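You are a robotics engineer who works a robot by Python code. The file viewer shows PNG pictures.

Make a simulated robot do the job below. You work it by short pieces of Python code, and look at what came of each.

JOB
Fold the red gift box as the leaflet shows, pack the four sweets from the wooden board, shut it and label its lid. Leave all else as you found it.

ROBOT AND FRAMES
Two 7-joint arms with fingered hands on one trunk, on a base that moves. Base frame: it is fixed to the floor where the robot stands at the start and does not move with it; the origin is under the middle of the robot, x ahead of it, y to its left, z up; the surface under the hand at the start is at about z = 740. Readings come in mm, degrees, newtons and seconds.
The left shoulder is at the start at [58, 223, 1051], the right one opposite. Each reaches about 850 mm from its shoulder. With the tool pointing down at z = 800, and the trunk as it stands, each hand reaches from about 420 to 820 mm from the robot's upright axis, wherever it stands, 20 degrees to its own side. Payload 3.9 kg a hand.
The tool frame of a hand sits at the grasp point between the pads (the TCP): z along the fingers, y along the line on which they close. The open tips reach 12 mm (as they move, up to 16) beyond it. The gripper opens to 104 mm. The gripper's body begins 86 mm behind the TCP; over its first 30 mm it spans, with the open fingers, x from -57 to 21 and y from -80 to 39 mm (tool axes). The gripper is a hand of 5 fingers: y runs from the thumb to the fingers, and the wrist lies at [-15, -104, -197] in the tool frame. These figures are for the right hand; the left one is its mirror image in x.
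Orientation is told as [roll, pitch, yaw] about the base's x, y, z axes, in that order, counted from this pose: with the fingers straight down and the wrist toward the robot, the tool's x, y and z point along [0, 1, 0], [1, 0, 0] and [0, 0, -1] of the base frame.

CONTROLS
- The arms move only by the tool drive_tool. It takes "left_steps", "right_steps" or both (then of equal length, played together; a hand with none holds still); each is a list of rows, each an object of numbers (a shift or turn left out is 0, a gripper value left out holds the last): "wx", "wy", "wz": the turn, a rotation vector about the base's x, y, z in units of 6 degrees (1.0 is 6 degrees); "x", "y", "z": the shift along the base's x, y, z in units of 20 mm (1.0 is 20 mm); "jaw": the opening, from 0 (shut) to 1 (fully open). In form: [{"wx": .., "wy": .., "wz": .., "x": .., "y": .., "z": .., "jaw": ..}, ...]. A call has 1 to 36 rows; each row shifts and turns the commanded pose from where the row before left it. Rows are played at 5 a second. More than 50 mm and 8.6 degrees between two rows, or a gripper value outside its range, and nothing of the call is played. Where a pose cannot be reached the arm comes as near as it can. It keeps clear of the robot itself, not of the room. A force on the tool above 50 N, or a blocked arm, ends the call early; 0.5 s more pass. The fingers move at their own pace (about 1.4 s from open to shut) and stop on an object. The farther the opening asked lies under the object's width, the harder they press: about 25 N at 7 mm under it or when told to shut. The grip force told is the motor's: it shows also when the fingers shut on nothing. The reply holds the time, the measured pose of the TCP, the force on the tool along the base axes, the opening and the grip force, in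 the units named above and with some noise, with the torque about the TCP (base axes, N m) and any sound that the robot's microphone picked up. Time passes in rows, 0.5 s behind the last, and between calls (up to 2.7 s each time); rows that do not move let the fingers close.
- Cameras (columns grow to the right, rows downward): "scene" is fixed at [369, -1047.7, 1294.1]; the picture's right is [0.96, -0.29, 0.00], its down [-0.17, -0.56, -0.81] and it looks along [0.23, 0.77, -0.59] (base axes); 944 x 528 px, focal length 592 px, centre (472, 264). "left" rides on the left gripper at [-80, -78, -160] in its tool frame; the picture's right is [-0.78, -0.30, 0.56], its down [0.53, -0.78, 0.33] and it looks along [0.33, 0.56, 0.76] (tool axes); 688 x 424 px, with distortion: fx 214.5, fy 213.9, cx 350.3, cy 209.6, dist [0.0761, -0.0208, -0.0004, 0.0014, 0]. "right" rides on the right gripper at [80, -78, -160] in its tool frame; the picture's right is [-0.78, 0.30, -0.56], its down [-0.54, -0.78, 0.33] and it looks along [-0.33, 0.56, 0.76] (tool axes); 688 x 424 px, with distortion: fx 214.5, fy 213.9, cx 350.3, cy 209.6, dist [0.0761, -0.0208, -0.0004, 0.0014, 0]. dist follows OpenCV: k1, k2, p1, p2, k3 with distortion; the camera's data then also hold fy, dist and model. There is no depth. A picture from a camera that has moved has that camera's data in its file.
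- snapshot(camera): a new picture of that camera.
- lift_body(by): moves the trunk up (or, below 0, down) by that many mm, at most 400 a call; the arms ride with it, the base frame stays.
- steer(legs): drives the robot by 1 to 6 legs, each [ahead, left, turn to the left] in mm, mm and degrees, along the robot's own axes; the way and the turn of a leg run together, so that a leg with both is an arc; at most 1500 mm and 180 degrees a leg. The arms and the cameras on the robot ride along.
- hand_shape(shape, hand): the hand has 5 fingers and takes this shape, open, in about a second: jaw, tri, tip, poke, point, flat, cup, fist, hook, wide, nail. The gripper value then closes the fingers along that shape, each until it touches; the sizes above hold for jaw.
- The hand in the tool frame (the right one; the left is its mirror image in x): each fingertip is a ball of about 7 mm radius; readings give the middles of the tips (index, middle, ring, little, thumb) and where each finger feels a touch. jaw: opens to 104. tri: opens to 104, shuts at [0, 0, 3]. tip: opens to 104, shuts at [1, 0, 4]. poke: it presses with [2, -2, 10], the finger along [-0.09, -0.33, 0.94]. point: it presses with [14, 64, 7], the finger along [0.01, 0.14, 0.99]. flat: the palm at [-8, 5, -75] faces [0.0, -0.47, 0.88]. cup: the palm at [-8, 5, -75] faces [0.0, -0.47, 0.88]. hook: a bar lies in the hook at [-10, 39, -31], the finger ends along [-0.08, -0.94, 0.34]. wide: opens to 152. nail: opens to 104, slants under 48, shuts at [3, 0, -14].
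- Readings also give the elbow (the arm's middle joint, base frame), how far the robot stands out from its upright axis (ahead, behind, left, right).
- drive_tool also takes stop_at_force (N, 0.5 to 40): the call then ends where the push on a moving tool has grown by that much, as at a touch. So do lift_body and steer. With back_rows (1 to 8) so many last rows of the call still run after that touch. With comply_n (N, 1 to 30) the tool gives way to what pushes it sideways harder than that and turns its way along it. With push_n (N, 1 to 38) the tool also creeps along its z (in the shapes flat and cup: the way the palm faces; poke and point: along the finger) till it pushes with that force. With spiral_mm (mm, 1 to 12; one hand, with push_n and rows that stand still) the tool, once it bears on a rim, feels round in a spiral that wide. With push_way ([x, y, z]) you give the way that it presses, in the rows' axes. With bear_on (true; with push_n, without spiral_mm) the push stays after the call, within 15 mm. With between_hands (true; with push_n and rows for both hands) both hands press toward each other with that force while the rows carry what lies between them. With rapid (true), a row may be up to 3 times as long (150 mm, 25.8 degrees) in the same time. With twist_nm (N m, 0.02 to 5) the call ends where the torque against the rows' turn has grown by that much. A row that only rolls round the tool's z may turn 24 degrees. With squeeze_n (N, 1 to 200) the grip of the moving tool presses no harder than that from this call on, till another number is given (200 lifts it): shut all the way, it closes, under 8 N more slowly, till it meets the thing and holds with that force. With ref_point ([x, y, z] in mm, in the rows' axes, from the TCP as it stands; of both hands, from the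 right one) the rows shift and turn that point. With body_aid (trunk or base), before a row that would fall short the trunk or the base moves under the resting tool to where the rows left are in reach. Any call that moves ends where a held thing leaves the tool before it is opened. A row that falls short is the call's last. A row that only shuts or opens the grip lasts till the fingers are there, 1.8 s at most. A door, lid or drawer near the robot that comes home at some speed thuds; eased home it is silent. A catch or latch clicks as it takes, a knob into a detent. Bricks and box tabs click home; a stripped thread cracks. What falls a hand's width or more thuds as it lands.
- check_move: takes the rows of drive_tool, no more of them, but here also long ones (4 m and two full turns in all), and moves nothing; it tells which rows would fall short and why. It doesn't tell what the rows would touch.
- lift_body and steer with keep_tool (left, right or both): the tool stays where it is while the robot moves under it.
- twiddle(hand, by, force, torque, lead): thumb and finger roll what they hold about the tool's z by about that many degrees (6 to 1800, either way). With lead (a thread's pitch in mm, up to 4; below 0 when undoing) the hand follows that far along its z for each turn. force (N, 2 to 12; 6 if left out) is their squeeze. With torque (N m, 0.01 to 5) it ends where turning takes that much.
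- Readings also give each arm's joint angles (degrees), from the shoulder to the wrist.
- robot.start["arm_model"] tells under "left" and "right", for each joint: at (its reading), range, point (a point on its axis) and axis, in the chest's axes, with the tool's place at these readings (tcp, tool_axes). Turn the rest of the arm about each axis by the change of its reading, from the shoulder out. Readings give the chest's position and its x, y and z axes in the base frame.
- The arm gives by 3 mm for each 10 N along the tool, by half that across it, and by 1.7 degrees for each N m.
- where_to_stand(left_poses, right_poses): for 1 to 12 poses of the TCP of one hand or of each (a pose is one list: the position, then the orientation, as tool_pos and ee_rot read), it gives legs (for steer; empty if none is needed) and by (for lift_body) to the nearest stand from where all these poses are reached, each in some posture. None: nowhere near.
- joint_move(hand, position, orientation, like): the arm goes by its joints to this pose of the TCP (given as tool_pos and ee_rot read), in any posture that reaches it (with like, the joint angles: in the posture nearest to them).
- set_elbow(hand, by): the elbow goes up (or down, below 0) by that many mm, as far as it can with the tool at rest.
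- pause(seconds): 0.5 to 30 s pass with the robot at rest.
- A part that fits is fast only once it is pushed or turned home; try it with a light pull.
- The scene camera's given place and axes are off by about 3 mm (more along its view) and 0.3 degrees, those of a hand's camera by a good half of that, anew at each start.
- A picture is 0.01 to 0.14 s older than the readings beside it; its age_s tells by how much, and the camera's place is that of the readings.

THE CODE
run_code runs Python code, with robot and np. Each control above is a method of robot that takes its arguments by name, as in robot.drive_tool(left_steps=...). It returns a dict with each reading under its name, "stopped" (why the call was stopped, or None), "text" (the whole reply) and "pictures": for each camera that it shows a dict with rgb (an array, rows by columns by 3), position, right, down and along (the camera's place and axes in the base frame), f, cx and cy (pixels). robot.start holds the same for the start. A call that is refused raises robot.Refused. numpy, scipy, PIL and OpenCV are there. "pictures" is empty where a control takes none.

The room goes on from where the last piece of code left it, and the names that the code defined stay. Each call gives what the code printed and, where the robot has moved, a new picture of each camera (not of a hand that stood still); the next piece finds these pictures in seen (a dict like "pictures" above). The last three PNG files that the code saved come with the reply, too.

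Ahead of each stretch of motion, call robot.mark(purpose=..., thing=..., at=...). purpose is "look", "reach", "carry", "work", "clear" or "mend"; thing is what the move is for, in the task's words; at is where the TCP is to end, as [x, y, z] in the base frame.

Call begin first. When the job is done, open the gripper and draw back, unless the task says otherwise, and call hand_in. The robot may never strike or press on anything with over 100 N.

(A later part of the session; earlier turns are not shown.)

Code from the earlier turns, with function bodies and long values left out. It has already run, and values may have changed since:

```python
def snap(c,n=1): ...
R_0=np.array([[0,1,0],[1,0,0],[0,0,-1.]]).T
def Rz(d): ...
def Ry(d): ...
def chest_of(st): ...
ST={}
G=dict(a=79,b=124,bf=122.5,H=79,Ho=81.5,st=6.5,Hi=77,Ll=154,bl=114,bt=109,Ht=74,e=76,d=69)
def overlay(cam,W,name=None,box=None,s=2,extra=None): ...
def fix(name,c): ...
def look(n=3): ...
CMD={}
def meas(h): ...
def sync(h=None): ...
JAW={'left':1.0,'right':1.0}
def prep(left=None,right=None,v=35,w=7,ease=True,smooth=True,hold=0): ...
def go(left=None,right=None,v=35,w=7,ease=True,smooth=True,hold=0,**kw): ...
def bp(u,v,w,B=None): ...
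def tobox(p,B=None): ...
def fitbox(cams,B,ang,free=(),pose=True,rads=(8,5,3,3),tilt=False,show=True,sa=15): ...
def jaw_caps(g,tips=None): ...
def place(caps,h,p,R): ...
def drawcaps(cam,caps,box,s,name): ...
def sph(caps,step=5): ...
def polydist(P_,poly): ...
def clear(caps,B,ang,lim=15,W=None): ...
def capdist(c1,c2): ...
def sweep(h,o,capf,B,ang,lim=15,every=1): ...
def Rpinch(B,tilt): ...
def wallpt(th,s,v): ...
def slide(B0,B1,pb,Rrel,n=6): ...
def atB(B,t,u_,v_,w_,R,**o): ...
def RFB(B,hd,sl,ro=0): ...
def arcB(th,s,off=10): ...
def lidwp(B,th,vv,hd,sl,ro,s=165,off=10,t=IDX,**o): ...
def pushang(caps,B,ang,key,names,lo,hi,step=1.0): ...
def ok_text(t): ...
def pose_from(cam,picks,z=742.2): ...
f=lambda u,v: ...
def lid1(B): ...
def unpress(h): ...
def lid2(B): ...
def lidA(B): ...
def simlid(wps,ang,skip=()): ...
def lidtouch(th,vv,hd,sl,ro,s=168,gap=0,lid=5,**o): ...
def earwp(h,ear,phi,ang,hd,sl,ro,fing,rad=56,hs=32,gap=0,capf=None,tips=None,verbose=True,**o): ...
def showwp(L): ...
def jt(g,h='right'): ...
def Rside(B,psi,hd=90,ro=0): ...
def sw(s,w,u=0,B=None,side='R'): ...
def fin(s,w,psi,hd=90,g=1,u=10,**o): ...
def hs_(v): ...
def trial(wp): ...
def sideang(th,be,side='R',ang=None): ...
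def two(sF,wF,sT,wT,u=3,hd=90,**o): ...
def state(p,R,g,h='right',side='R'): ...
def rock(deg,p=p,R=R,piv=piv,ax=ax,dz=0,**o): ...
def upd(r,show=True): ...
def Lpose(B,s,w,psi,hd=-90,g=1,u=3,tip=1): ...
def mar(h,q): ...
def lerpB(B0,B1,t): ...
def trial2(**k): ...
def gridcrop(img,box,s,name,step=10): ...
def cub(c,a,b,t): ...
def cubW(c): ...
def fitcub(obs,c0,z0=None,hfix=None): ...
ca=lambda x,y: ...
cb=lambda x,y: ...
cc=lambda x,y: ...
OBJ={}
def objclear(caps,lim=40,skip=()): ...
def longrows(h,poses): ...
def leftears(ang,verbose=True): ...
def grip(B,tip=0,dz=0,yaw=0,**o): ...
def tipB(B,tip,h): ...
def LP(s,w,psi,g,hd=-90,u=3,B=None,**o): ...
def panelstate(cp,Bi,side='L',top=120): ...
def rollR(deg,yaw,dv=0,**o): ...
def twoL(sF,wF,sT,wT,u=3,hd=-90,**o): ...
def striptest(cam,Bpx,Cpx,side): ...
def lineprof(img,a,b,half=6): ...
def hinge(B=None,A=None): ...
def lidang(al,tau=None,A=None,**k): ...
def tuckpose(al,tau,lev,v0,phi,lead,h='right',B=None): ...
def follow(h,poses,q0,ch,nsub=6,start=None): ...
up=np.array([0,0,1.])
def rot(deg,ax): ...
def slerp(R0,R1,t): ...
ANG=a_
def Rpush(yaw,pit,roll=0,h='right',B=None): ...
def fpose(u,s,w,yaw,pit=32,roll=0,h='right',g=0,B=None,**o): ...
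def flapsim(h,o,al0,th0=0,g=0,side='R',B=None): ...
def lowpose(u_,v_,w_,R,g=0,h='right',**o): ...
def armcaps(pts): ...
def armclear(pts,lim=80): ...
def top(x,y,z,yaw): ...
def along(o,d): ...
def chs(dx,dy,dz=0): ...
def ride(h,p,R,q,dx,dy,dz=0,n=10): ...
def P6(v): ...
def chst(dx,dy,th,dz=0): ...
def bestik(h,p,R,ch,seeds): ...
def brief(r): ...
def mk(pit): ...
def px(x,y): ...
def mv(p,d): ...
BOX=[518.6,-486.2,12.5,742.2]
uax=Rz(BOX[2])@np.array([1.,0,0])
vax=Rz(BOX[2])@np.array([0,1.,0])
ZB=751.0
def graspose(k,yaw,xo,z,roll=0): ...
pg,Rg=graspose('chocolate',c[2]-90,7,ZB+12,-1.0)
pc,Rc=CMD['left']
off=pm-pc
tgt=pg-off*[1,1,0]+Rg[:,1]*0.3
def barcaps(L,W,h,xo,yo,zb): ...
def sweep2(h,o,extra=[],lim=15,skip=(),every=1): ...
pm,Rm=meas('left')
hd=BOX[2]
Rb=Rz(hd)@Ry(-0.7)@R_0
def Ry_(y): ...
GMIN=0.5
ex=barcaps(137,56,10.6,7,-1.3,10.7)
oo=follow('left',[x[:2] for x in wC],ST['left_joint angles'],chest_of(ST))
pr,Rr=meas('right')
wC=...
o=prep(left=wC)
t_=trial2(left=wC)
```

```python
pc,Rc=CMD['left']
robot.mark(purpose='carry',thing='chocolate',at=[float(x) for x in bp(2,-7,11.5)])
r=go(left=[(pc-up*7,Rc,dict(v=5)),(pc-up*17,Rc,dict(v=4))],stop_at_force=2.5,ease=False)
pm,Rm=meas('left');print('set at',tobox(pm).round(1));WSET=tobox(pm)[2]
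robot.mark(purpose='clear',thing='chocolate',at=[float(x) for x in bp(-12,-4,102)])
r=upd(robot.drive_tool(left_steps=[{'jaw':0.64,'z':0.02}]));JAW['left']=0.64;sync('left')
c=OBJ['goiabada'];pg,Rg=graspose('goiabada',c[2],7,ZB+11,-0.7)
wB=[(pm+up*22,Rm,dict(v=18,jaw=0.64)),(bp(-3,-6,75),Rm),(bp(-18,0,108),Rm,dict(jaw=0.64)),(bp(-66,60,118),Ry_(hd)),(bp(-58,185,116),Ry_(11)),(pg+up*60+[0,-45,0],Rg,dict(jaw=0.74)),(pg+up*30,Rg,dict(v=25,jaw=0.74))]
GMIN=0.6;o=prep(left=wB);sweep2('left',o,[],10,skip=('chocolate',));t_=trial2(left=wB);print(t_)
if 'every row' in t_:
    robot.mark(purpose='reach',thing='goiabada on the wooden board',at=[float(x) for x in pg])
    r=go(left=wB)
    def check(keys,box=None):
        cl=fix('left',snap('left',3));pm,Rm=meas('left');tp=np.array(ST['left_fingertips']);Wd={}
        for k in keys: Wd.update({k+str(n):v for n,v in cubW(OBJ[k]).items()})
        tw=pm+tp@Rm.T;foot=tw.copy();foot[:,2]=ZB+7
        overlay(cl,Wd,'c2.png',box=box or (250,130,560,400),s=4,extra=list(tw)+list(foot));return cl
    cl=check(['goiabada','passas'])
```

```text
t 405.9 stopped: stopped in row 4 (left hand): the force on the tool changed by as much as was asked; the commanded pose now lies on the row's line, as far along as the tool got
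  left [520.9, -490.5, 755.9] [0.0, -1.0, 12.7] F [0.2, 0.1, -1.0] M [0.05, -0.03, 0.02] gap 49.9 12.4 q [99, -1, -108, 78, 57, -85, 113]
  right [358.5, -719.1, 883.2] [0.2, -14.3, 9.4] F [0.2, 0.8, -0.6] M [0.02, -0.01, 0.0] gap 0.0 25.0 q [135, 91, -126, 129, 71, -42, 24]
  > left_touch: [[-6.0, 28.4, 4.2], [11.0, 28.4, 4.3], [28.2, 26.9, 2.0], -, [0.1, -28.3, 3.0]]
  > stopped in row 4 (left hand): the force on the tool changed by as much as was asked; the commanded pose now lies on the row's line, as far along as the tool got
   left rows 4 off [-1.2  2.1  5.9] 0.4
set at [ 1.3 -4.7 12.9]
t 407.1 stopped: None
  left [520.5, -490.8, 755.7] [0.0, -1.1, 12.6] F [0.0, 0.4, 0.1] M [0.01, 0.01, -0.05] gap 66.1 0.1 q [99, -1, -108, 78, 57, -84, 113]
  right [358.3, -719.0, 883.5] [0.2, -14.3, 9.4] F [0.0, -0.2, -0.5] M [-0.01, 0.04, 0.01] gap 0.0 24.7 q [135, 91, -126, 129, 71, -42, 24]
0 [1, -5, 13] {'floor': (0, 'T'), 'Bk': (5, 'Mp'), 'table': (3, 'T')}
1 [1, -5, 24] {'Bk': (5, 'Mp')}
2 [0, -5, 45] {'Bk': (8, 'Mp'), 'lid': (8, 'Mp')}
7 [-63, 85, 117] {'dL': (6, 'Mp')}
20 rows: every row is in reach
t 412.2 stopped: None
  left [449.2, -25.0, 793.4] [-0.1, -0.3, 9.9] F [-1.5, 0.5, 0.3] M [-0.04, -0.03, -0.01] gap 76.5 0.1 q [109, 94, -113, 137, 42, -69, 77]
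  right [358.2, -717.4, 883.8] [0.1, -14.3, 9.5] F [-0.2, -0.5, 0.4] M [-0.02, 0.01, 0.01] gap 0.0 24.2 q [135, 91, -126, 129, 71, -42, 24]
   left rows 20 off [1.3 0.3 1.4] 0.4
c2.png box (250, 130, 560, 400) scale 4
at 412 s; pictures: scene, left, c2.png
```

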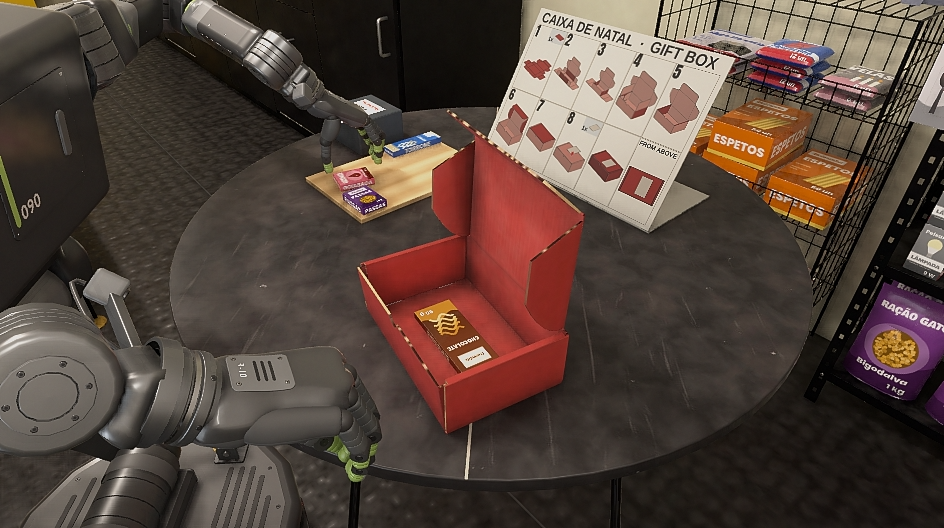

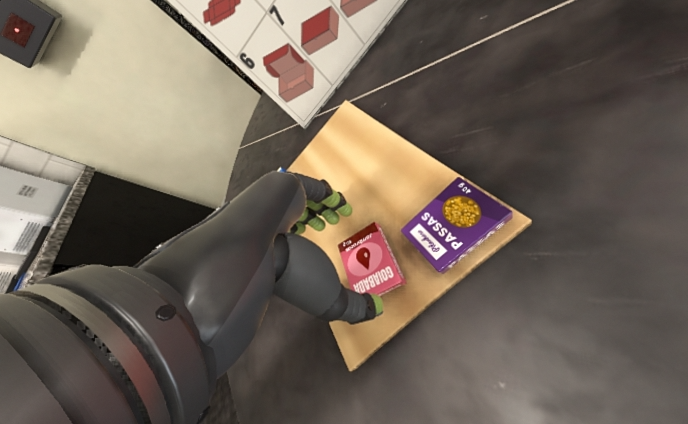

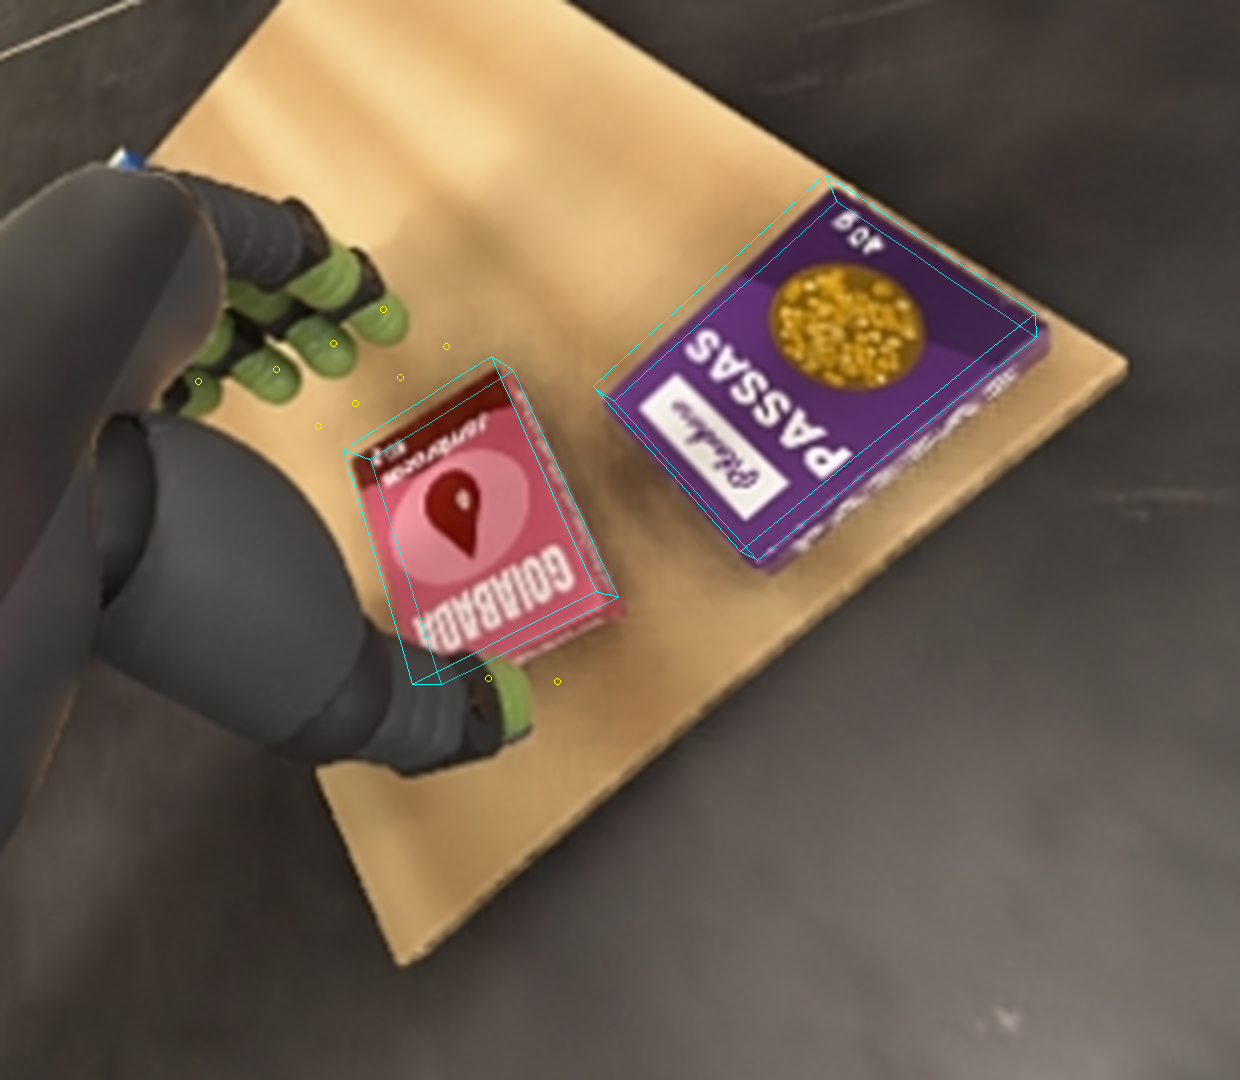

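```python
def pick(k,pg,Rg,corr,zt,jaw):
    pc,Rc=CMD['left'];pm,Rm=meas('left');off=pm-pc
    tgt=pg+corr-off;tgt[2]=zt-off[2]
    robot.mark(purpose='reach',thing=k+' on the wooden board',at=[float(x) for x in (pg+corr)[:2]]+[float(zt)])
    go(left=[(tgt+up*14,Rg,dict(v=10)),(tgt,Rg,dict(v=5))],stop_at_force=3,ease=False)
    upd(robot.drive_tool(left_steps=[{'jaw':jaw}],squeeze_n=12));JAW['left']=jaw;print(ST['left_fingertips'])
pick('goiabada',pg,Rg,-Rg[:,1]*3.0-Rg[:,0]*0.5,762.5,0.42)
pm,Rm=meas('left');pc,Rc=CMD['left']
ok=ST['left_finger_force']>8 and 55<ST['left_finger_gap']<68
wC=[(pc+up*18,Rc,dict(v=10)),(pc+up*70+[-4,-40,0],Rc),(bp(-55,200,120),Ry_(11)),(bp(-72,55,120),Ry_(hd)),(bp(-16,-32,108),Rb,dict(v=30)),(bp(-2,-39,70),Rb,dict(v=24)),(bp(-1,-39,34),Rb,dict(v=18))]
GMIN=0.6;ex=barcaps(52,65,13,7,0,11.5);o=prep(left=wC);sweep2('left',o,ex,10,skip=('chocolate','goiabada'));t_=trial2(left=wC);print(t_,ok)
if ok and 'every row' in t_:
    robot.mark(purpose='carry',thing='goiabada',at=[float(x) for x in bp(-1,-39,24)])
    r=go(left=wC);print(tobox(meas('left')[0]).round(1),ST['left_fingertips'])
```

```text
t 413.9 stopped: None
  left [446.1, -26.0, 761.6] [-0.1, -0.3, 9.9] F [-0.6, 0.8, -0.2] M [-0.02, 0.02, -0.01] gap 76.5 0.0 q [104, 92, -116, 136, 36, -65, 82]
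  right [358.2, -717.4, 883.8] [0.1, -14.3, 9.5] F [0.0, 0.3, 0.7] M [0.0, 0.02, -0.01] gap 0.0 25.9 q [135, 91, -126, 129, 71, -42, 24]
   left rows 5 off [2.4 0.6 0.5] 0.4
t 415.2 stopped: None
  left [446.2, -26.2, 761.8] [-0.2, -0.3, 9.9] F [-0.7, 0.1, -0.6] M [-0.01, -0.01, -0.02] gap 59.8 12.4 q [104, 92, -116, 136, 36, -65, 82]
  right [358.2, -717.4, 883.9] [0.1, -14.3, 9.5] F [0.5, -0.5, 0.6] M [0.04, -0.01, 0.02] gap 0.0 24.8 q [135, 91, -126, 129, 71, -42, 24]
  > left_mean force: [-0.01, -0.13, -0.01]
  > left_touch: [[-6.7, 33.0, 3.4], [11.2, 33.7, 4.0], [27.1, 31.2, -0.4], -, [-1.3, -33.1, 2.6]]
  > right_mean force: [-0.2, 0.22, -0.07]
[[-5.6, 37.5, 3.5], [10.9, 38.3, 3.9], [27.7, 38.2, 0.4], [43.2, 34.7, -12.4], [-1.1, -37.2, 3.0]]
0 [26, 465, 18] {'table': (8, 'sweet'), 'board': (-4, 'sweet')}
1 [26, 465, 24] {'board': (2, 'sweet')}
22 [-1, -39, 45] {'Bk': (10, 'Mp'), 'lid': (10, 'Mp')}
23 [-1, -39, 34] {'Bk': (9, 'Mp')}
23 rows: every row is in reach True
t 421.1 stopped: None
  left [527.6, -524.1, 777.7] [0.2, -0.6, 12.5] F [0.3, 0.1, -0.7] M [-0.02, 0.01, 0.02] gap 59.8 11.7 q [92, -5, -94, 70, 47, -92, 102]
  right [359.0, -718.1, 882.3] [0.2, -14.3, 9.4] F [-0.2, -0.9, -1.1] M [0.02, -0.01, 0.02] gap 0.0 25.3 q [135, 91, -126, 129, 71, -42, 24]
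  > left_touch: [[-5.5, 32.5, 4.2], [10.7, 32.8, 4.6], [26.5, 33.4, -0.9], -, [-0.8, -33.0, 2.5]]
   left rows 23 off [1.5 0.4 0.7] 0.2
[  0.6 -38.9  34.7] [[-5.6, 37.5, 3.5], [10.9, 38.3, 3.9], [27.7, 38.2, 0.4], [43.2, 34.7, -12.4], [-0.1, -38.6, 2.4]]
at 421 s; pictures: scene, left
```

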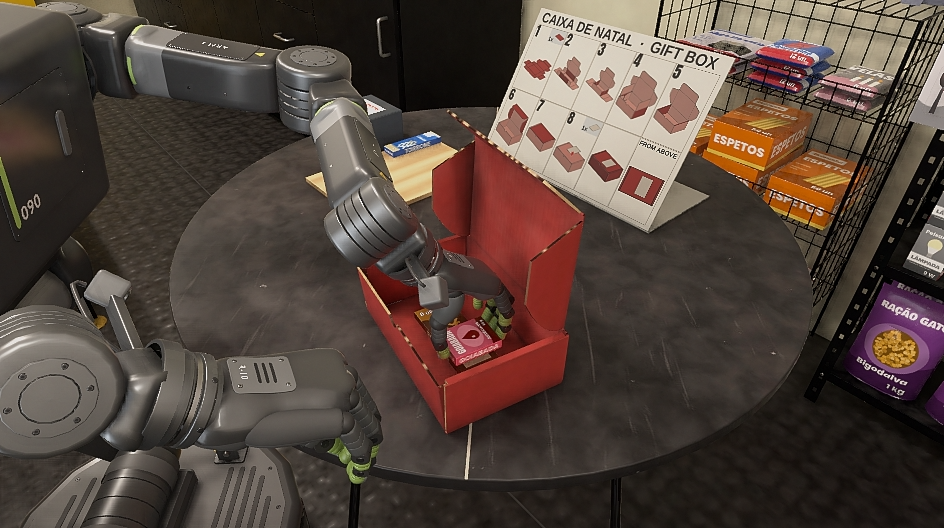

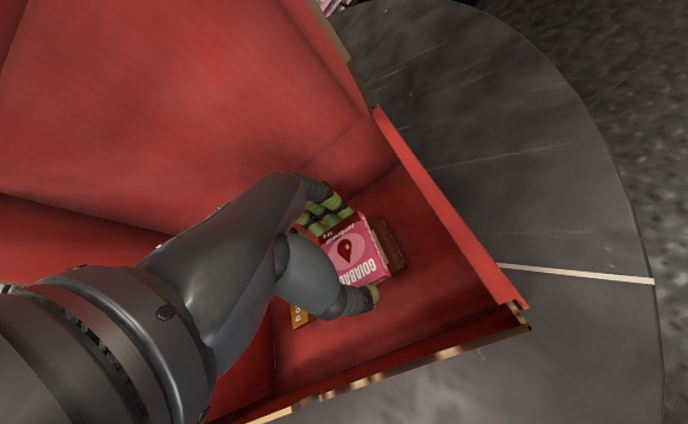

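```python
def setdown(k,wexp,jaw):
    pc,Rc=CMD['left'];pm,_=meas('left');q=tobox(pm);d=q[2]-wexp
    robot.mark(purpose='carry',thing=k,at=[float(x) for x in bp(q[0],q[1],wexp)])
    go(left=[(pc-up*(d-3),Rc,dict(v=5)),(pc-up*(d+2.5),Rc,dict(v=3))],stop_at_force=3,ease=False)
    pm,Rm=meas('left');print('set at',tobox(pm).round(1))
    robot.mark(purpose='clear',thing=k,at=[float(x) for x in bp(-18,q[1],108)])
    upd(robot.drive_tool(left_steps=[{'jaw':jaw,'z':0.02}]));JAW['left']=jaw;sync('left');return meas('left')
pm,Rm=setdown('goiabada',23.2,0.71)
c=OBJ['passas'];pg,Rg=graspose('passas',c[2],7,ZB+11,-0.7);pg=pg-Rg[:,1]*3
wB=[(pm+up*22,Rm,dict(v=18,jaw=0.71)),(bp(-4,-38,78),Rm,dict(jaw=0.68)),(bp(-22,-28,110),Rm),(bp(-70,55,118),Ry_(hd),dict(jaw=0.6)),(bp(-56,185,114),Ry_(17)),(pg+up*55+[0,-35,0],Rg,dict(jaw=0.59)),(pg+up*30,Rg,dict(v=25,jaw=0.59))]
GMIN=0.5;o=prep(left=wB);sweep2('left',o,[],10,skip=('chocolate','goiabada'));t_=trial2(left=wB);print(t_)
if 'every row' in t_:
    robot.mark(purpose='reach',thing='passas on the wooden board',at=[float(x) for x in pg])
    r=go(left=wB);cl=check(['passas'])
```

```text
t 422.1 stopped: None
  left [528.1, -525.2, 766.0] [0.2, -0.6, 12.5] F [-0.3, 0.4, 3.3] M [0.03, 0.05, 0.03] gap 59.5 11.9 q [91, -5, -95, 69, 46, -91, 103]
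  right [358.8, -718.1, 882.5] [0.2, -14.3, 9.4] F [-0.3, 1.1, 1.0] M [-0.01, 0.03, -0.02] gap 0.0 25.2 q [135, 91, -126, 129, 71, -42, 24]
  > left_touch: [[-5.4, 33.1, 3.8], [10.7, 32.7, 3.7], [27.9, 33.2, 0.5], -, [0.4, -33.3, 2.8]]
   left rows 4 off [ 2.  -0.7  3. ] 0.2
set at [  0.8 -40.1  23. ]
t 423.4 stopped: None
  left [527.4, -523.5, 764.6] [0.2, -0.6, 12.5] F [0.0, 0.1, -0.5] M [-0.03, 0.01, 0.04] gap 73.3 0.1 q [91, -5, -95, 69, 46, -91, 103]
  right [359.0, -718.1, 882.4] [0.2, -14.3, 9.5] F [-0.8, 0.1, 0.1] M [0.02, 0.04, -0.01] gap 0.0 25.1 q [135, 91, -126, 129, 71, -42, 24]
0 [1, -38, 22] {'floor': (9, 'M'), 'Bk': (4, 'Mp')}
1 [0, -38, 33] {'Bk': (5, 'Mp'), 'lid': (7, 'Mp')}
2 [-2, -38, 54] {'lid': (8, 'Mp')}
18 rows: every row is in reach
t 428.0 stopped: None
  left [455.0, -112.7, 791.9] [-0.1, -0.8, 23.2] F [0.8, -0.4, 0.1] M [-0.04, 0.03, 0.01] gap 61.2 0.1 q [112, 67, -120, 137, 44, -87, 113]
  right [358.0, -718.1, 883.8] [0.1, -14.3, 9.5] F [0.2, 0.3, 0.4] M [-0.02, 0.0, -0.03] gap 0.0 25.1 q [135, 91, -126, 129, 71, -41, 24]
   left rows 18 off [-0.1 -1.3 -0.1] 0.2
c2.png box (250, 130, 560, 400) scale 4
at 428 s; pictures: scene, left, c2.png
```

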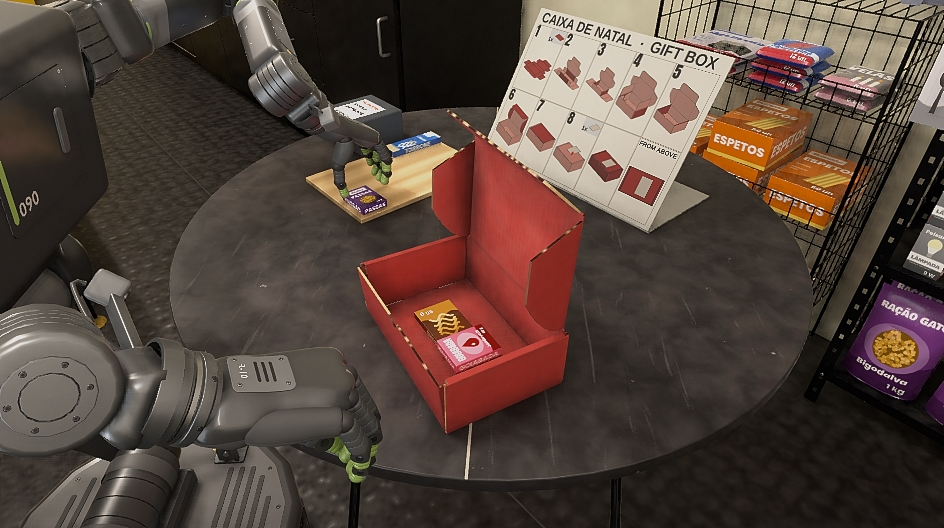

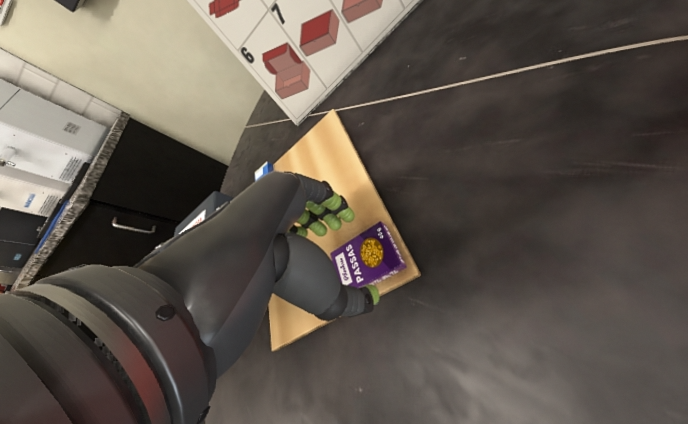

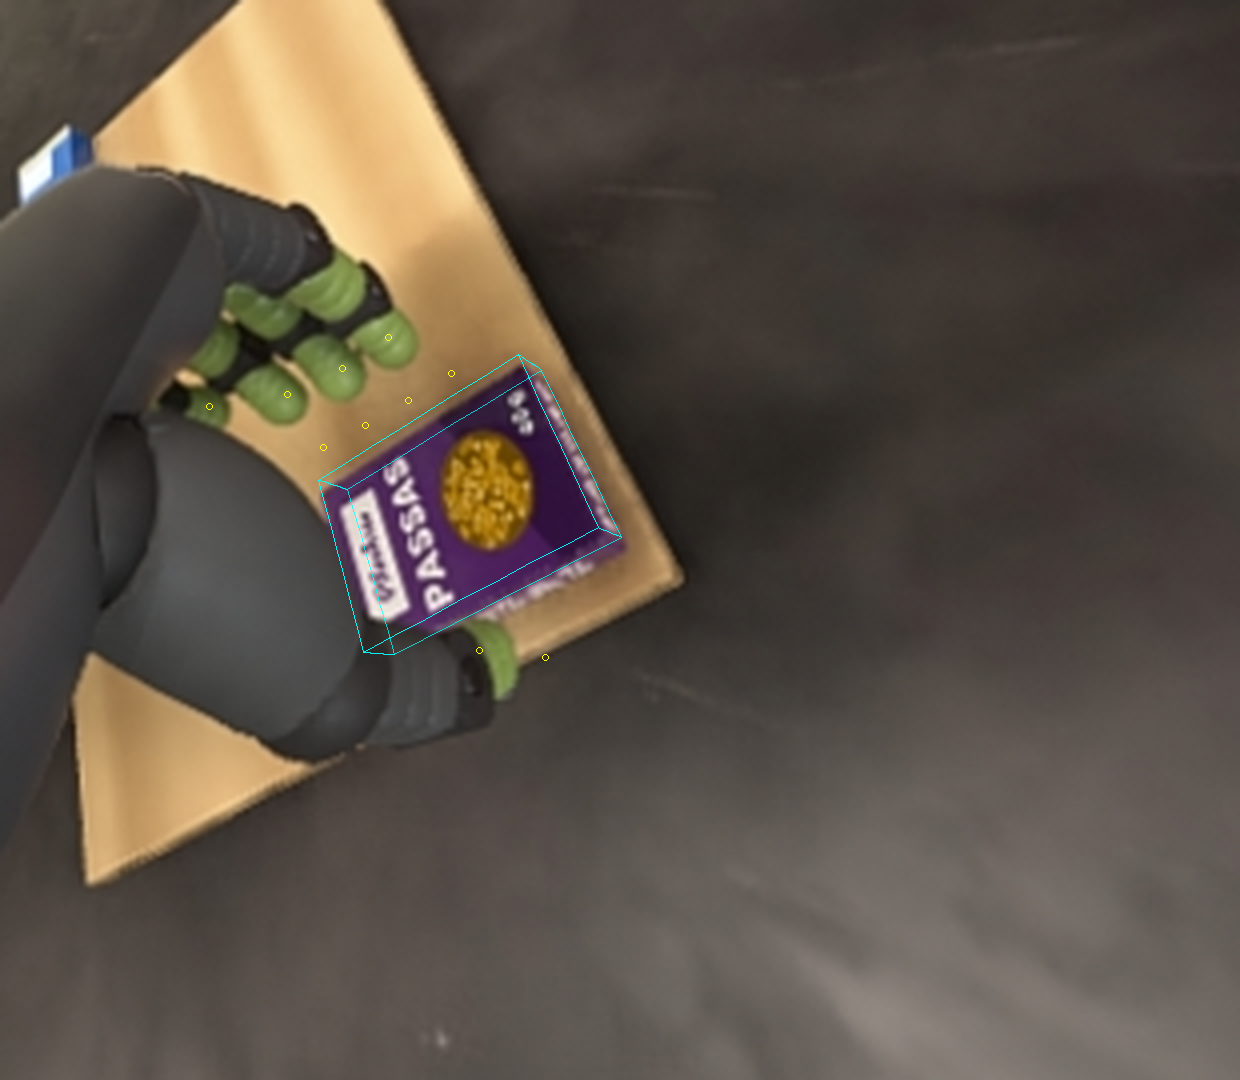

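```python
pick('passas',pg,Rg,np.zeros(3),763,0.27)
pm,Rm=meas('left');pc,Rc=CMD['left']
ok=ST['left_finger_force']>8 and 39<ST['left_finger_gap']<53
wC=[(pc+up*18,Rc,dict(v=10)),(pc+up*72+[-4,-40,0],Rc),(bp(-54,200,120),Ry_(17)),(bp(-64,75,120),Ry_(hd)),(bp(-16,32,108),Rb,dict(v=30)),(bp(-1,28,70),Rb,dict(v=24)),(bp(0,28,34),Rb,dict(v=18))]
GMIN=0.45;ex=barcaps(69,49,13.5,7,0,12);o=prep(left=wC);sweep2('left',o,ex,10,skip=('chocolate','goiabada','passas'));t_=trial2(left=wC);print(t_,ok)
if ok and 'every row' in t_:
    robot.mark(purpose='carry',thing='passas',at=[float(x) for x in bp(0,28,24)])
    r=go(left=wC);print(tobox(meas('left')[0]).round(1),ST['left_fingertips'])
```

```text
t 429.7 stopped: None
  left [455.9, -112.2, 763.6] [-0.1, -0.8, 23.2] F [0.3, 1.1, 0.3] M [0.05, 0.0, 0.0] gap 61.2 0.0 q [107, 66, -122, 135, 38, -85, 115]
  right [357.9, -718.2, 884.0] [0.1, -14.3, 9.5] F [0.7, 0.0, 0.5] M [-0.01, 0.0, 0.0] gap 0.0 24.9 q [135, 91, -126, 129, 71, -41, 24]
   left rows 5 off [ 0.7 -2.2  0.5] 0.2
t 431.1 stopped: None
  left [455.9, -112.2, 763.6] [-0.1, -0.8, 23.2] F [0.8, -0.2, -0.1] M [-0.01, -0.04, 0.0] gap 43.0 11.8 q [107, 66, -122, 135, 38, -85, 115]
  right [358.0, -718.1, 884.0] [0.1, -14.3, 9.5] F [0.7, 0.5, -0.5] M [-0.04, 0.0, -0.02] gap 0.0 25.0 q [135, 91, -126, 129, 71, -41, 24]
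  > left_mean force: [-0.05, 0.04, 0.15]
  > left_touch: [[-6.1, 25.0, 4.3], [12.2, 24.2, 3.7], [27.3, 23.9, 0.2], -, [-1.4, -26.3, 2.8]]
  > right_mean force: [0.06, -0.15, -0.1]
[[-6.0, 28.9, 3.8], [11.0, 29.9, 3.4], [27.9, 28.6, 0.4], [42.2, 24.8, -12.1], [-1.0, -31.4, 2.9]]
0 [20, 381, 20] {'table': (9, 'sweet'), 'board': (-2, 'sweet')}
1 [20, 381, 26] {'board': (4, 'sweet')}
12 [-60, 94, 119] {'dL': (9, 'Mp')}
13 [-51, 67, 117] {'dL': (8, 'Rp')}
14 [-32, 47, 111] {'dL': (5, 'Lp')}
15 [-16, 34, 100] {'dL': (10, 'Lp')}
19 rows: every row is in reach True
t 435.8 stopped: None
  left [513.8, -460.1, 777.9] [-0.3, -0.8, 12.8] F [0.3, -0.7, -1.0] M [0.01, 0.01, 0.0] gap 43.6 12.0 q [104, 4, -110, 88, 60, -85, 116]
  right [359.0, -718.4, 883.0] [0.2, -14.3, 9.4] F [-0.3, 0.1, -0.2] M [0.01, 0.03, -0.01] gap 0.0 24.9 q [135, 91, -125, 129, 71, -42, 24]
  > left_touch: [[-5.3, 24.6, 4.6], [11.5, 24.0, 3.8], [27.2, 24.2, 0.2], -, [1.0, -25.4, 2.0]]
   left rows 19 off [ 1.3 -1.2  0.9] 0.4
[ 1.  26.5 34.9] [[-6.0, 28.9, 3.8], [11.0, 29.9, 3.4], [27.9, 28.6, 0.4], [42.2, 24.8, -12.1], [-0.5, -30.6, 3.2]]
at 436 s; pictures: scene, left
```

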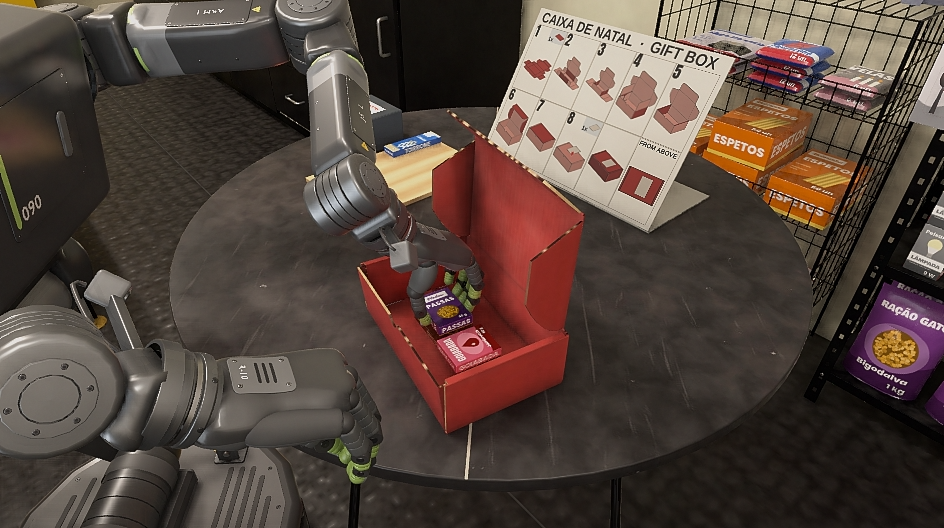

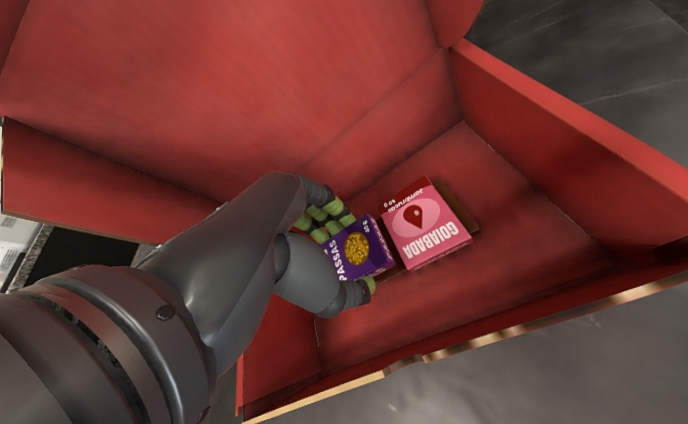

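```python
pm,Rm=setdown('passas',24.6,0.57)
c=OBJ['torrone'];pg,Rg=graspose('torrone',c[2]-90,-23,ZB+12,-0.7)
print(pg,objclear(place(jaw_caps(0.45),'left',pg,Rg),25,skip=('chocolate',)))
wB=[(pm+up*22,Rm,dict(v=18,jaw=0.57)),(bp(-4,24,78),Rm,dict(jaw=0.5)),(bp(-30,24,110),Rm),(bp(-66,75,118),Ry_(hd-4),dict(jaw=0.46)),(bp(-58,185,118),Ry_(-12)),(bp(25,315,118),Ry_(-40)),(pg+up*70+[0,-45,0],Rg,dict(jaw=0.46)),(pg+up*34,Rg,dict(v=25,jaw=0.46))]
GMIN=0.4;o=prep(left=wB);sweep2('left',o,[],12,skip=('chocolate','goiabada','passas'));t_=trial2(left=wB);print(t_)
if 'every row' in t_:
    robot.mark(purpose='reach',thing='torrone on the wooden board',at=[float(x) for x in pg])
    r=go(left=wB);cl=check(['torrone','disp'],(250,160,600,424))
```

```text
t 437.4 stopped: stopped in row 4 (left hand): the force on the tool changed by as much as was asked; the commanded pose now lies on the row's line, as far along as the tool got
  left [512.5, -460.3, 766.0] [-0.2, -0.8, 12.8] F [0.1, -0.1, 0.1] M [0.06, 0.01, 0.0] gap 43.6 11.9 q [103, 4, -110, 88, 59, -85, 117]
  right [359.0, -718.3, 882.9] [0.2, -14.3, 9.4] F [0.2, -0.2, -0.2] M [-0.03, 0.0, 0.04] gap 0.0 24.6 q [135, 91, -125, 129, 71, -42, 24]
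  > left_touch: [[-5.9, 24.3, 3.7], [10.2, 24.1, 4.2], [27.3, 24.1, -0.2], -, [-0.4, -26.1, 3.5]]
  > stopped in row 4 (left hand): the force on the tool changed by as much as was asked; the commanded pose now lies on the row's line, as far along as the tool got
   left rows 4 off [-0.  -1.4  1.8] 0.4
set at [-0.3 26.6 23. ]
t 438.6 stopped: None
  left [512.9, -459.3, 765.6] [-0.3, -0.8, 12.8] F [-0.2, -0.5, 0.5] M [-0.05, -0.01, 0.0] gap 57.6 0.0 q [103, 4, -110, 88, 59, -85, 117]
  right [358.9, -718.3, 883.1] [0.2, -14.3, 9.4] F [0.3, 0.2, 0.0] M [-0.01, 0.02, -0.01] gap 0.0 24.8 q [135, 91, -125, 129, 71, -42, 24]
[607.45509297 106.79465335 763.        ] {'board': (-1, 'M'), 'torrone': (4, 'I'), 'disp': (2, 'Tb')}
0 [0, 27, 23] {'floor': (10, 'M'), 'Bk': (7, 'Mp')}
1 [0, 27, 34] {'Bk': (8, 'Mp'), 'lid': (11, 'Mp')}
6 [-62, 86, 117] {'dL': (11, 'Mp')}
24 [215, 560, 54] {'disp': (11, 'T')}
24 rows: every row is in reach
t 444.7 stopped: None
  left [608.0, 105.8, 795.7] [0.0, -0.8, -67.7] F [0.5, -0.6, -0.2] M [0.03, -0.01, 0.02] gap 48.5 0.1 q [101, 70, -106, 50, 139, -72, -85]
  right [358.7, -716.4, 882.8] [0.1, -14.3, 9.5] F [-0.3, -0.1, -0.7] M [-0.04, -0.01, -0.02] gap 0.0 25.3 q [135, 91, -126, 129, 71, -41, 24]
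   left rows 24 off [ 0.5 -1.  -1.3] 0.5
c2.png box (250, 160, 600, 424) scale 4
at 445 s; pictures: scene, left, c2.png
```

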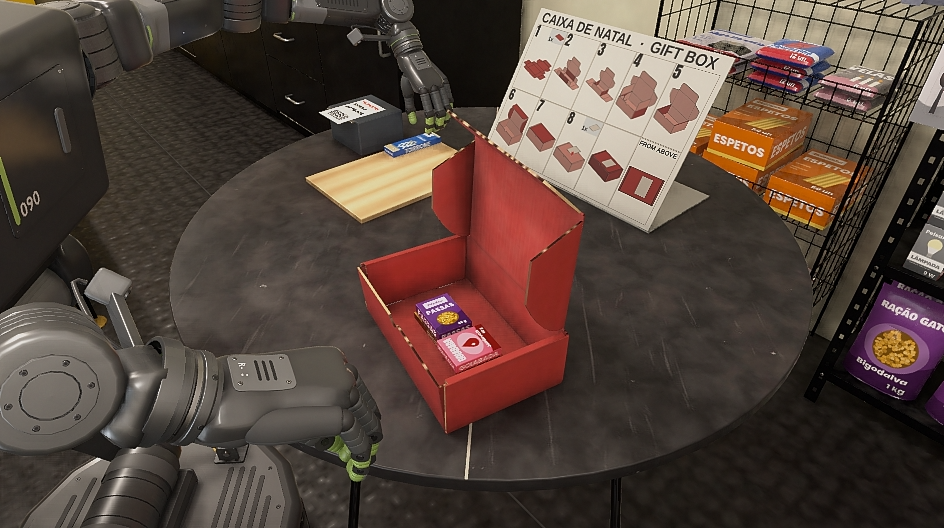

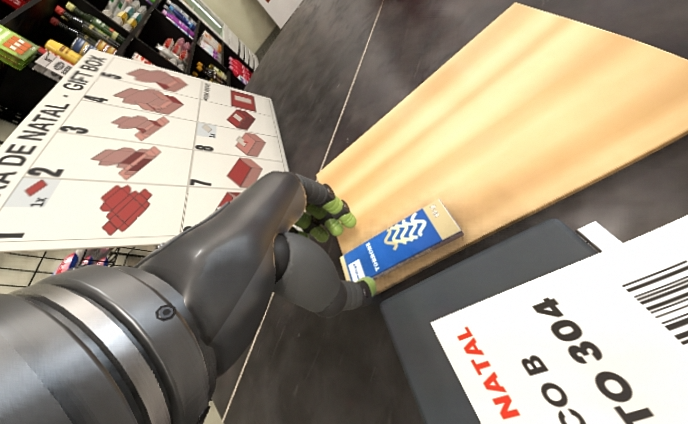

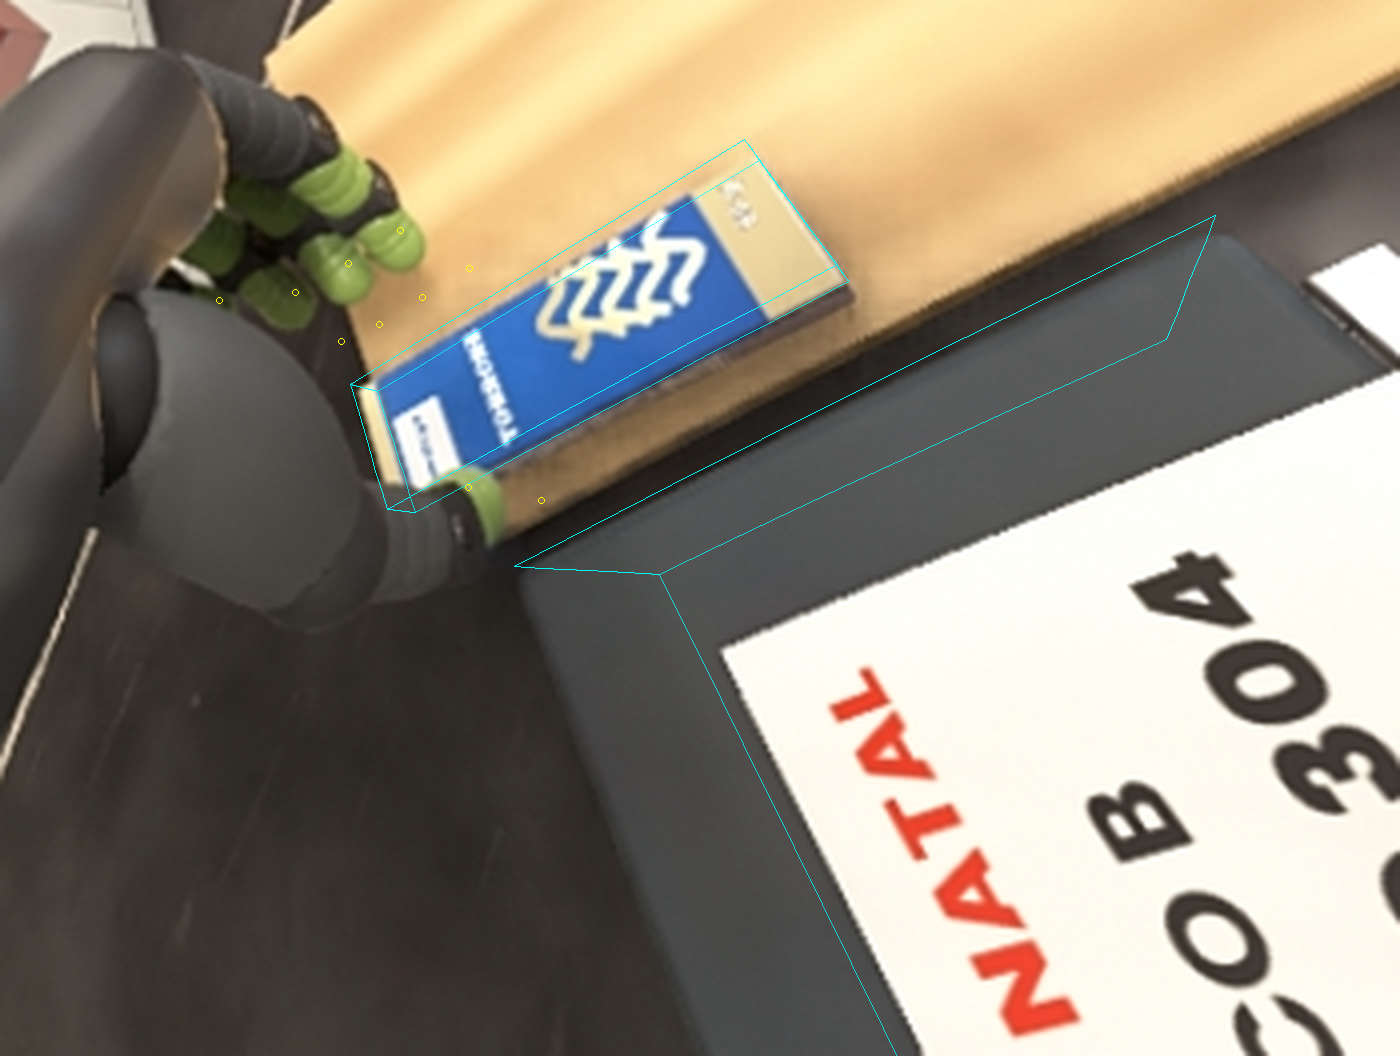

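```python
CLAB1=cl
pick('torrone',pg,Rg,-Rg[:,1]*2.0+Rg[:,0]*1.5,763,0.15)
pm,Rm=meas('left');pc,Rc=CMD['left']
ok=ST['left_finger_force']>8 and 25<ST['left_finger_gap']<40
wC=[(pc+up*18,Rc,dict(v=10)),(pc+up*72+[-4,-40,0],Ry_(-63)),(bp(30,330,122),Ry_(-40)),(bp(-56,195,122),Ry_(-12)),(bp(-66,70,122),Ry_(hd-3)),(bp(-16,26,110),Rb,dict(v=30)),(bp(-1,25,76),Rb,dict(v=24)),(bp(-0.5,25,47),Rb,dict(v=18))]
GMIN=0.35;ex=barcaps(120,35,13,-24.5,0,12);o=prep(left=wC);sweep2('left',o,ex,10,skip=('chocolate','goiabada','passas','torrone'));t_=trial2(left=wC);print(t_,ok)
if ok and 'every row' in t_:
    robot.mark(purpose='carry',thing='torrone',at=[float(x) for x in bp(0,25,37)])
    r=go(left=wC);print(tobox(meas('left')[0]).round(1),ST['left_fingertips'])
```

```text
t 446.4 stopped: None
  left [606.8, 107.3, 765.3] [0.0, -0.8, -67.6] F [-0.1, -1.1, -0.1] M [-0.02, 0.0, -0.01] gap 48.5 0.0 q [95, 68, -105, 47, 142, -70, -89]
  right [358.7, -716.3, 882.8] [0.1, -14.3, 9.5] F [-0.2, 0.2, 0.0] M [0.0, 0.0, 0.01] gap 0.0 25.4 q [135, 91, -126, 129, 71, -41, 24]
   left rows 5 off [-0.7 -2.9  1. ] 0.4
t 447.8 stopped: None
  left [606.7, 107.7, 765.6] [0.0, -0.8, -67.6] F [-0.1, 0.0, -0.6] M [0.04, -0.01, 0.0] gap 28.8 11.9 q [95, 68, -105, 47, 142, -70, -89]
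  right [358.7, -716.4, 882.8] [0.1, -14.3, 9.5] F [0.1, -0.8, -0.2] M [-0.01, 0.02, 0.01] gap 0.0 25.3 q [135, 91, -126, 129, 71, -41, 24]
  > left_mean force: [-0.05, -0.14, 0.21]
  > left_touch: [[-5.7, 16.9, 4.0], [9.3, 15.9, 3.6], [27.2, 15.1, -0.3], -, [-1.5, -18.5, 3.1]]
  > right_mean force: [0.12, -0.05, -0.05]
[[-6.0, 21.9, 3.6], [11.1, 21.0, 4.0], [27.6, 20.9, 0.9], [41.9, 18.4, -11.6], [-1.1, -23.6, 2.5]]
0 [216, 563, 21] {'board': (-1, 'sweet'), 'disp': (2, 'Tb')}
1 [216, 563, 27] {'board': (5, 'sweet'), 'disp': (2, 'Tb')}
2 [215, 560, 39] {'disp': (7, 'Tb')}
26 rows: every row is in reach True
t 453.9 stopped: None
  left [510.6, -462.9, 790.9] [0.1, -0.7, 12.1] F [0.9, -0.1, 0.1] M [0.02, -0.01, 0.0] gap 29.6 12.0 q [106, 4, -109, 89, 61, -86, 115]
  right [358.6, -717.2, 882.9] [0.2, -14.3, 9.4] F [-0.1, -0.4, -0.2] M [-0.02, -0.02, -0.02] gap 0.0 25.3 q [135, 91, -126, 129, 71, -42, 24]
  > left_touch: [[-6.3, 16.7, 3.7], [10.3, 16.3, 3.8], [27.4, 14.9, 0.0], -, [-0.6, -18.5, 3.1]]
   left rows 26 off [-2.1 -1.   0.9] 0.4
[-2.8 24.5 47.9] [[-4.7, 22.0, 3.6], [11.1, 21.0, 4.0], [27.7, 20.4, -0.3], [41.9, 18.4, -11.6], [-1.1, -23.6, 2.5]]
at 454 s; pictures: scene, left
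```

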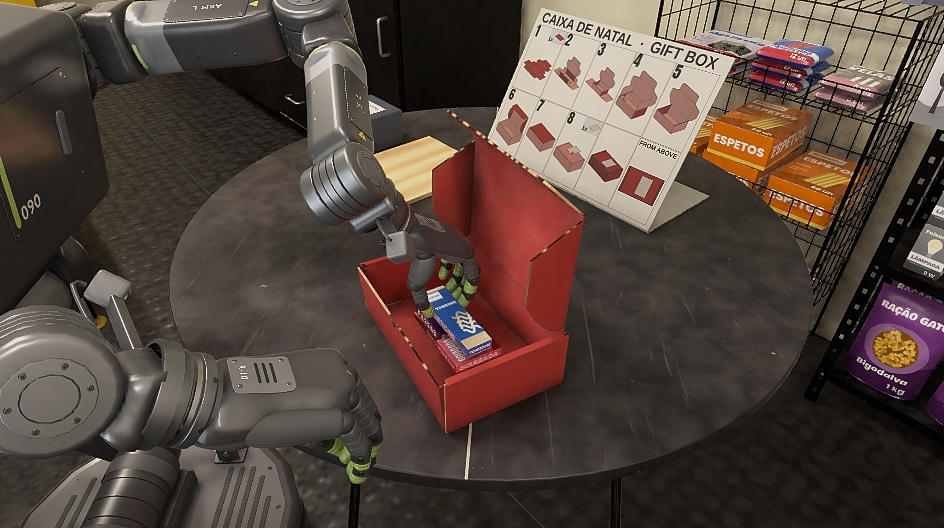

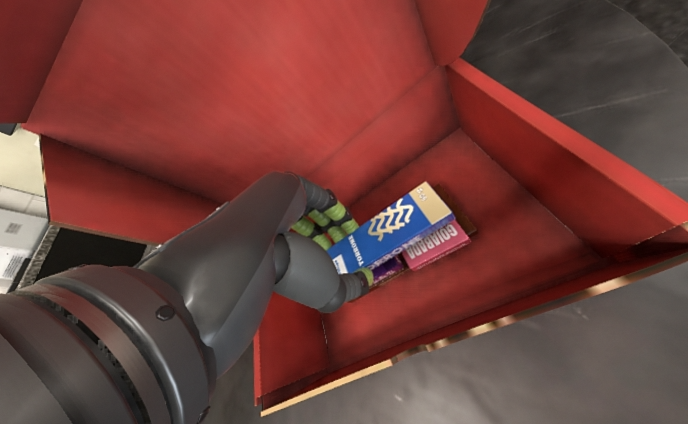

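```python
pc,Rc=CMD['left'];CMD['left']=(pc,Rc)
pm,Rm=setdown('torrone',38.3,0.44)
C=look(3)
b_,a_=fitbox([C['scene'],C['left'],C['right']],BOX,ANG,['F','Bk','lid','dL','dR','tuck'],sa=3,rads=(5,3,3))
def tk(al,tau,lev,v0=15,A=None,B=None):
    "centre of a fingertip that lies on the tuck's outer face"
    Rl=Ry(al-90);Rt=Ry(al-90-tau);return hinge(A=A)+Rl@np.array([0,0,G['Ll']])+Rt@np.array([9.,0,lev])+np.array([0,v0,0])
def tpose(al,tau,lev,tilt,g=0.55,v0=15,d=(0,0,0),**o):
    R=Rz(BOX[2])@Ry(-tilt)@R_0;return (bp(*(tk(al,tau,lev,v0)+np.array(d,float)))-R@jt(g)[4],R,dict(o,jaw=g))
stopP=fpose(97,15,62,-11,56,h='left')
print(clear(place(jaw_caps(0),'left',stopP[0],stopP[1]),BOX,ANG,30))
Rs=stopP[1]
wL=[(pm+up*20,Rm,dict(v=18,jaw=0.44)),(bp(-6,24,82),Rm,dict(jaw=0.35)),(bp(-32,26,110),Rm),(bp(-62,80,118),Ry_(hd-6),dict(jaw=0.1)),(bp(-42,180,112),slerp(Rb,Rs,0.3),dict(jaw=0)),(bp(50,205,92),slerp(Rb,Rs,0.62)),(bp(122,150,72),slerp(Rb,Rs,0.9)),(stopP[0]+uax*16+vax*45,Rs),(stopP[0],Rs,dict(v=20))]
st=tpose(93,48,55,15,d=(4,0,8))
pc,Rc=CMD['right']
wR=[(pc,Rc,dict(n=9)),(bp(-110,-130,255),slerp(Rc,st[1],0.5),dict(jaw=0.3)),(st[0]+up*32-uax*70-vax*25,st[1],dict(jaw=0.55)),(st[0]+up*16-uax*4,st[1],dict(v=28,jaw=0.55)),(st[0],st[1],dict(v=12,jaw=0.55))]
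GMIN=0;o=prep(left=wL,right=wR);SK=('chocolate','goiabada','passas','torrone')
sweep2('left',o,[],14,skip=SK);print();sweep2('right',o,[],25,skip=SK)
print([capdist(place(jaw_caps(0.3),'left',o['left'][1][i],o['left'][2][i].as_matrix()),place(jaw_caps(0.5),'right',o['right'][1][i],o['right'][2][i].as_matrix()))[0] for i in range(0,len(o['left'][1]),2)])
print(trial2(left=wL,right=wR))
for h,w_ in(('left',wL),('right',wR)):
    oo=follow(h,[x[:2] for x in w_],ST[h+'_joint angles'],chest_of(ST))
    for q,wv,pts_ in oo[2:]: print('  ',q.round().astype(int).tolist(),round(wv,1),pts_[3].round(),armclear(pts_,50))
```

```text
t 455.3 stopped: stopped in row 4 (left hand): the force on the tool changed by as much as was asked; the commanded pose now lies on the row's line, as far along as the tool got
  left [511.1, -461.9, 783.3] [0.1, -0.8, 12.1] F [0.0, -0.4, 0.6] M [-0.01, 0.03, 0.01] gap 30.1 11.6 q [105, 4, -109, 88, 60, -86, 115]
  right [358.6, -717.2, 882.7] [0.2, -14.3, 9.4] F [0.3, 0.5, -0.2] M [0.02, 0.0, -0.02] gap 0.0 24.9 q [135, 91, -126, 129, 71, -42, 24]
  > left_touch: [[-5.5, 17.2, 3.3], [12.1, 16.1, 3.4], [27.6, 15.6, 0.8], -, [0.6, -18.9, 2.7]]
  > stopped in row 4 (left hand): the force on the tool changed by as much as was asked; the commanded pose now lies on the row's line, as far along as the tool got
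   left rows 4 off [-1.6  0.   5.4] 0.4
set at [-2.1 25.3 40.3]
t 456.7 stopped: None
  left [512.0, -462.0, 784.8] [0.0, -0.7, 12.0] F [0.7, 0.3, -0.5] M [0.03, -0.01, 0.01] gap 44.9 0.0 q [105, 4, -109, 88, 60, -86, 115]
  right [358.6, -717.1, 883.0] [0.2, -14.3, 9.4] F [0.3, -0.1, 0.1] M [-0.01, 0.01, 0.0] gap 0.0 24.6 q [135, 91, -126, 129, 71, -42, 24]
fit [ 518.1 -486.7   12.5  742.2    0.     0. ] {'F': 84.0, 'Bk': 86.3, 'lid': 0.6, 'dL': 99.9, 'dR': 83.9, 'tuck': 48.4} n [294, 89, 284] res 0.42
{'Bk': (3, 'I'), 'lid': (-2, 'Ip'), 'dL': (17, 'palm')}
0 [-1, 25, 42] {'Bk': (13, 'Mp'), 'lid': (14, 'Mp')}
22 [119, 68, 62] {'lid': (12, 'Ip')}
23 [114, 48, 61] {'Bk': (12, 'I'), 'lid': (7, 'Ip')}
24 [108, 32, 61] {'Bk': (6, 'I'), 'lid': (1, 'Ip')}
25 [104, 22, 61] {'Bk': (3, 'I'), 'lid': (-2, 'Ip')}

22 [68, 5, 320] {'tuck': (15, 'T')}
23 [88, 13, 313] {'tuck': (12, 'T')}
24 [96, 15, 304] {'tuck': (11, 'T')}
25 [98, 15, 297] {'tuck': (8, 'T')}
[117, 121, 134, 164, 218, 279, 311, 332, 300, 261, 225, 176, 141]
25 rows: every row is in reach
   [112, 4, -105, 93, 68, -91, 116] 0.0 [ 404. -182. 1119.] {}
   [117, 11, -107, 111, 69, -90, 120] 0.0 [ 403. -138. 1146.] {}
   [112, 44, -109, 138, 40, -75, 103] 0.1 [ 376.   44. 1101.] {}
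   [105, 65, -112, 118, 50, -18, 47] 0.0 [ 307.  136. 1060.] {}
   [109, 43, -130, 79, 22, 35, 69] 0.2 [ 380.   40. 1080.] {}
   [94, 31, -110, 60, 2, 44, 78] 0.1 [ 406.  -27. 1019.] {}
   [91, 26, -103, 58, -7, 41, 84] 0.0 [ 410.  -54. 1002.] {}
   [119, 32, -83, 95, 74, -66, 44] 0.0 [ 216. -760. 1150.] {}
   [115, 21, -83, 81, 71, -63, 41] 0.0 [ 259. -709. 1139.] {}
   [113, 21, -82, 82, 68, -63, 41] 0.0 [ 263. -709. 1126.] {}
at 457 s; pictures: scene, left
```

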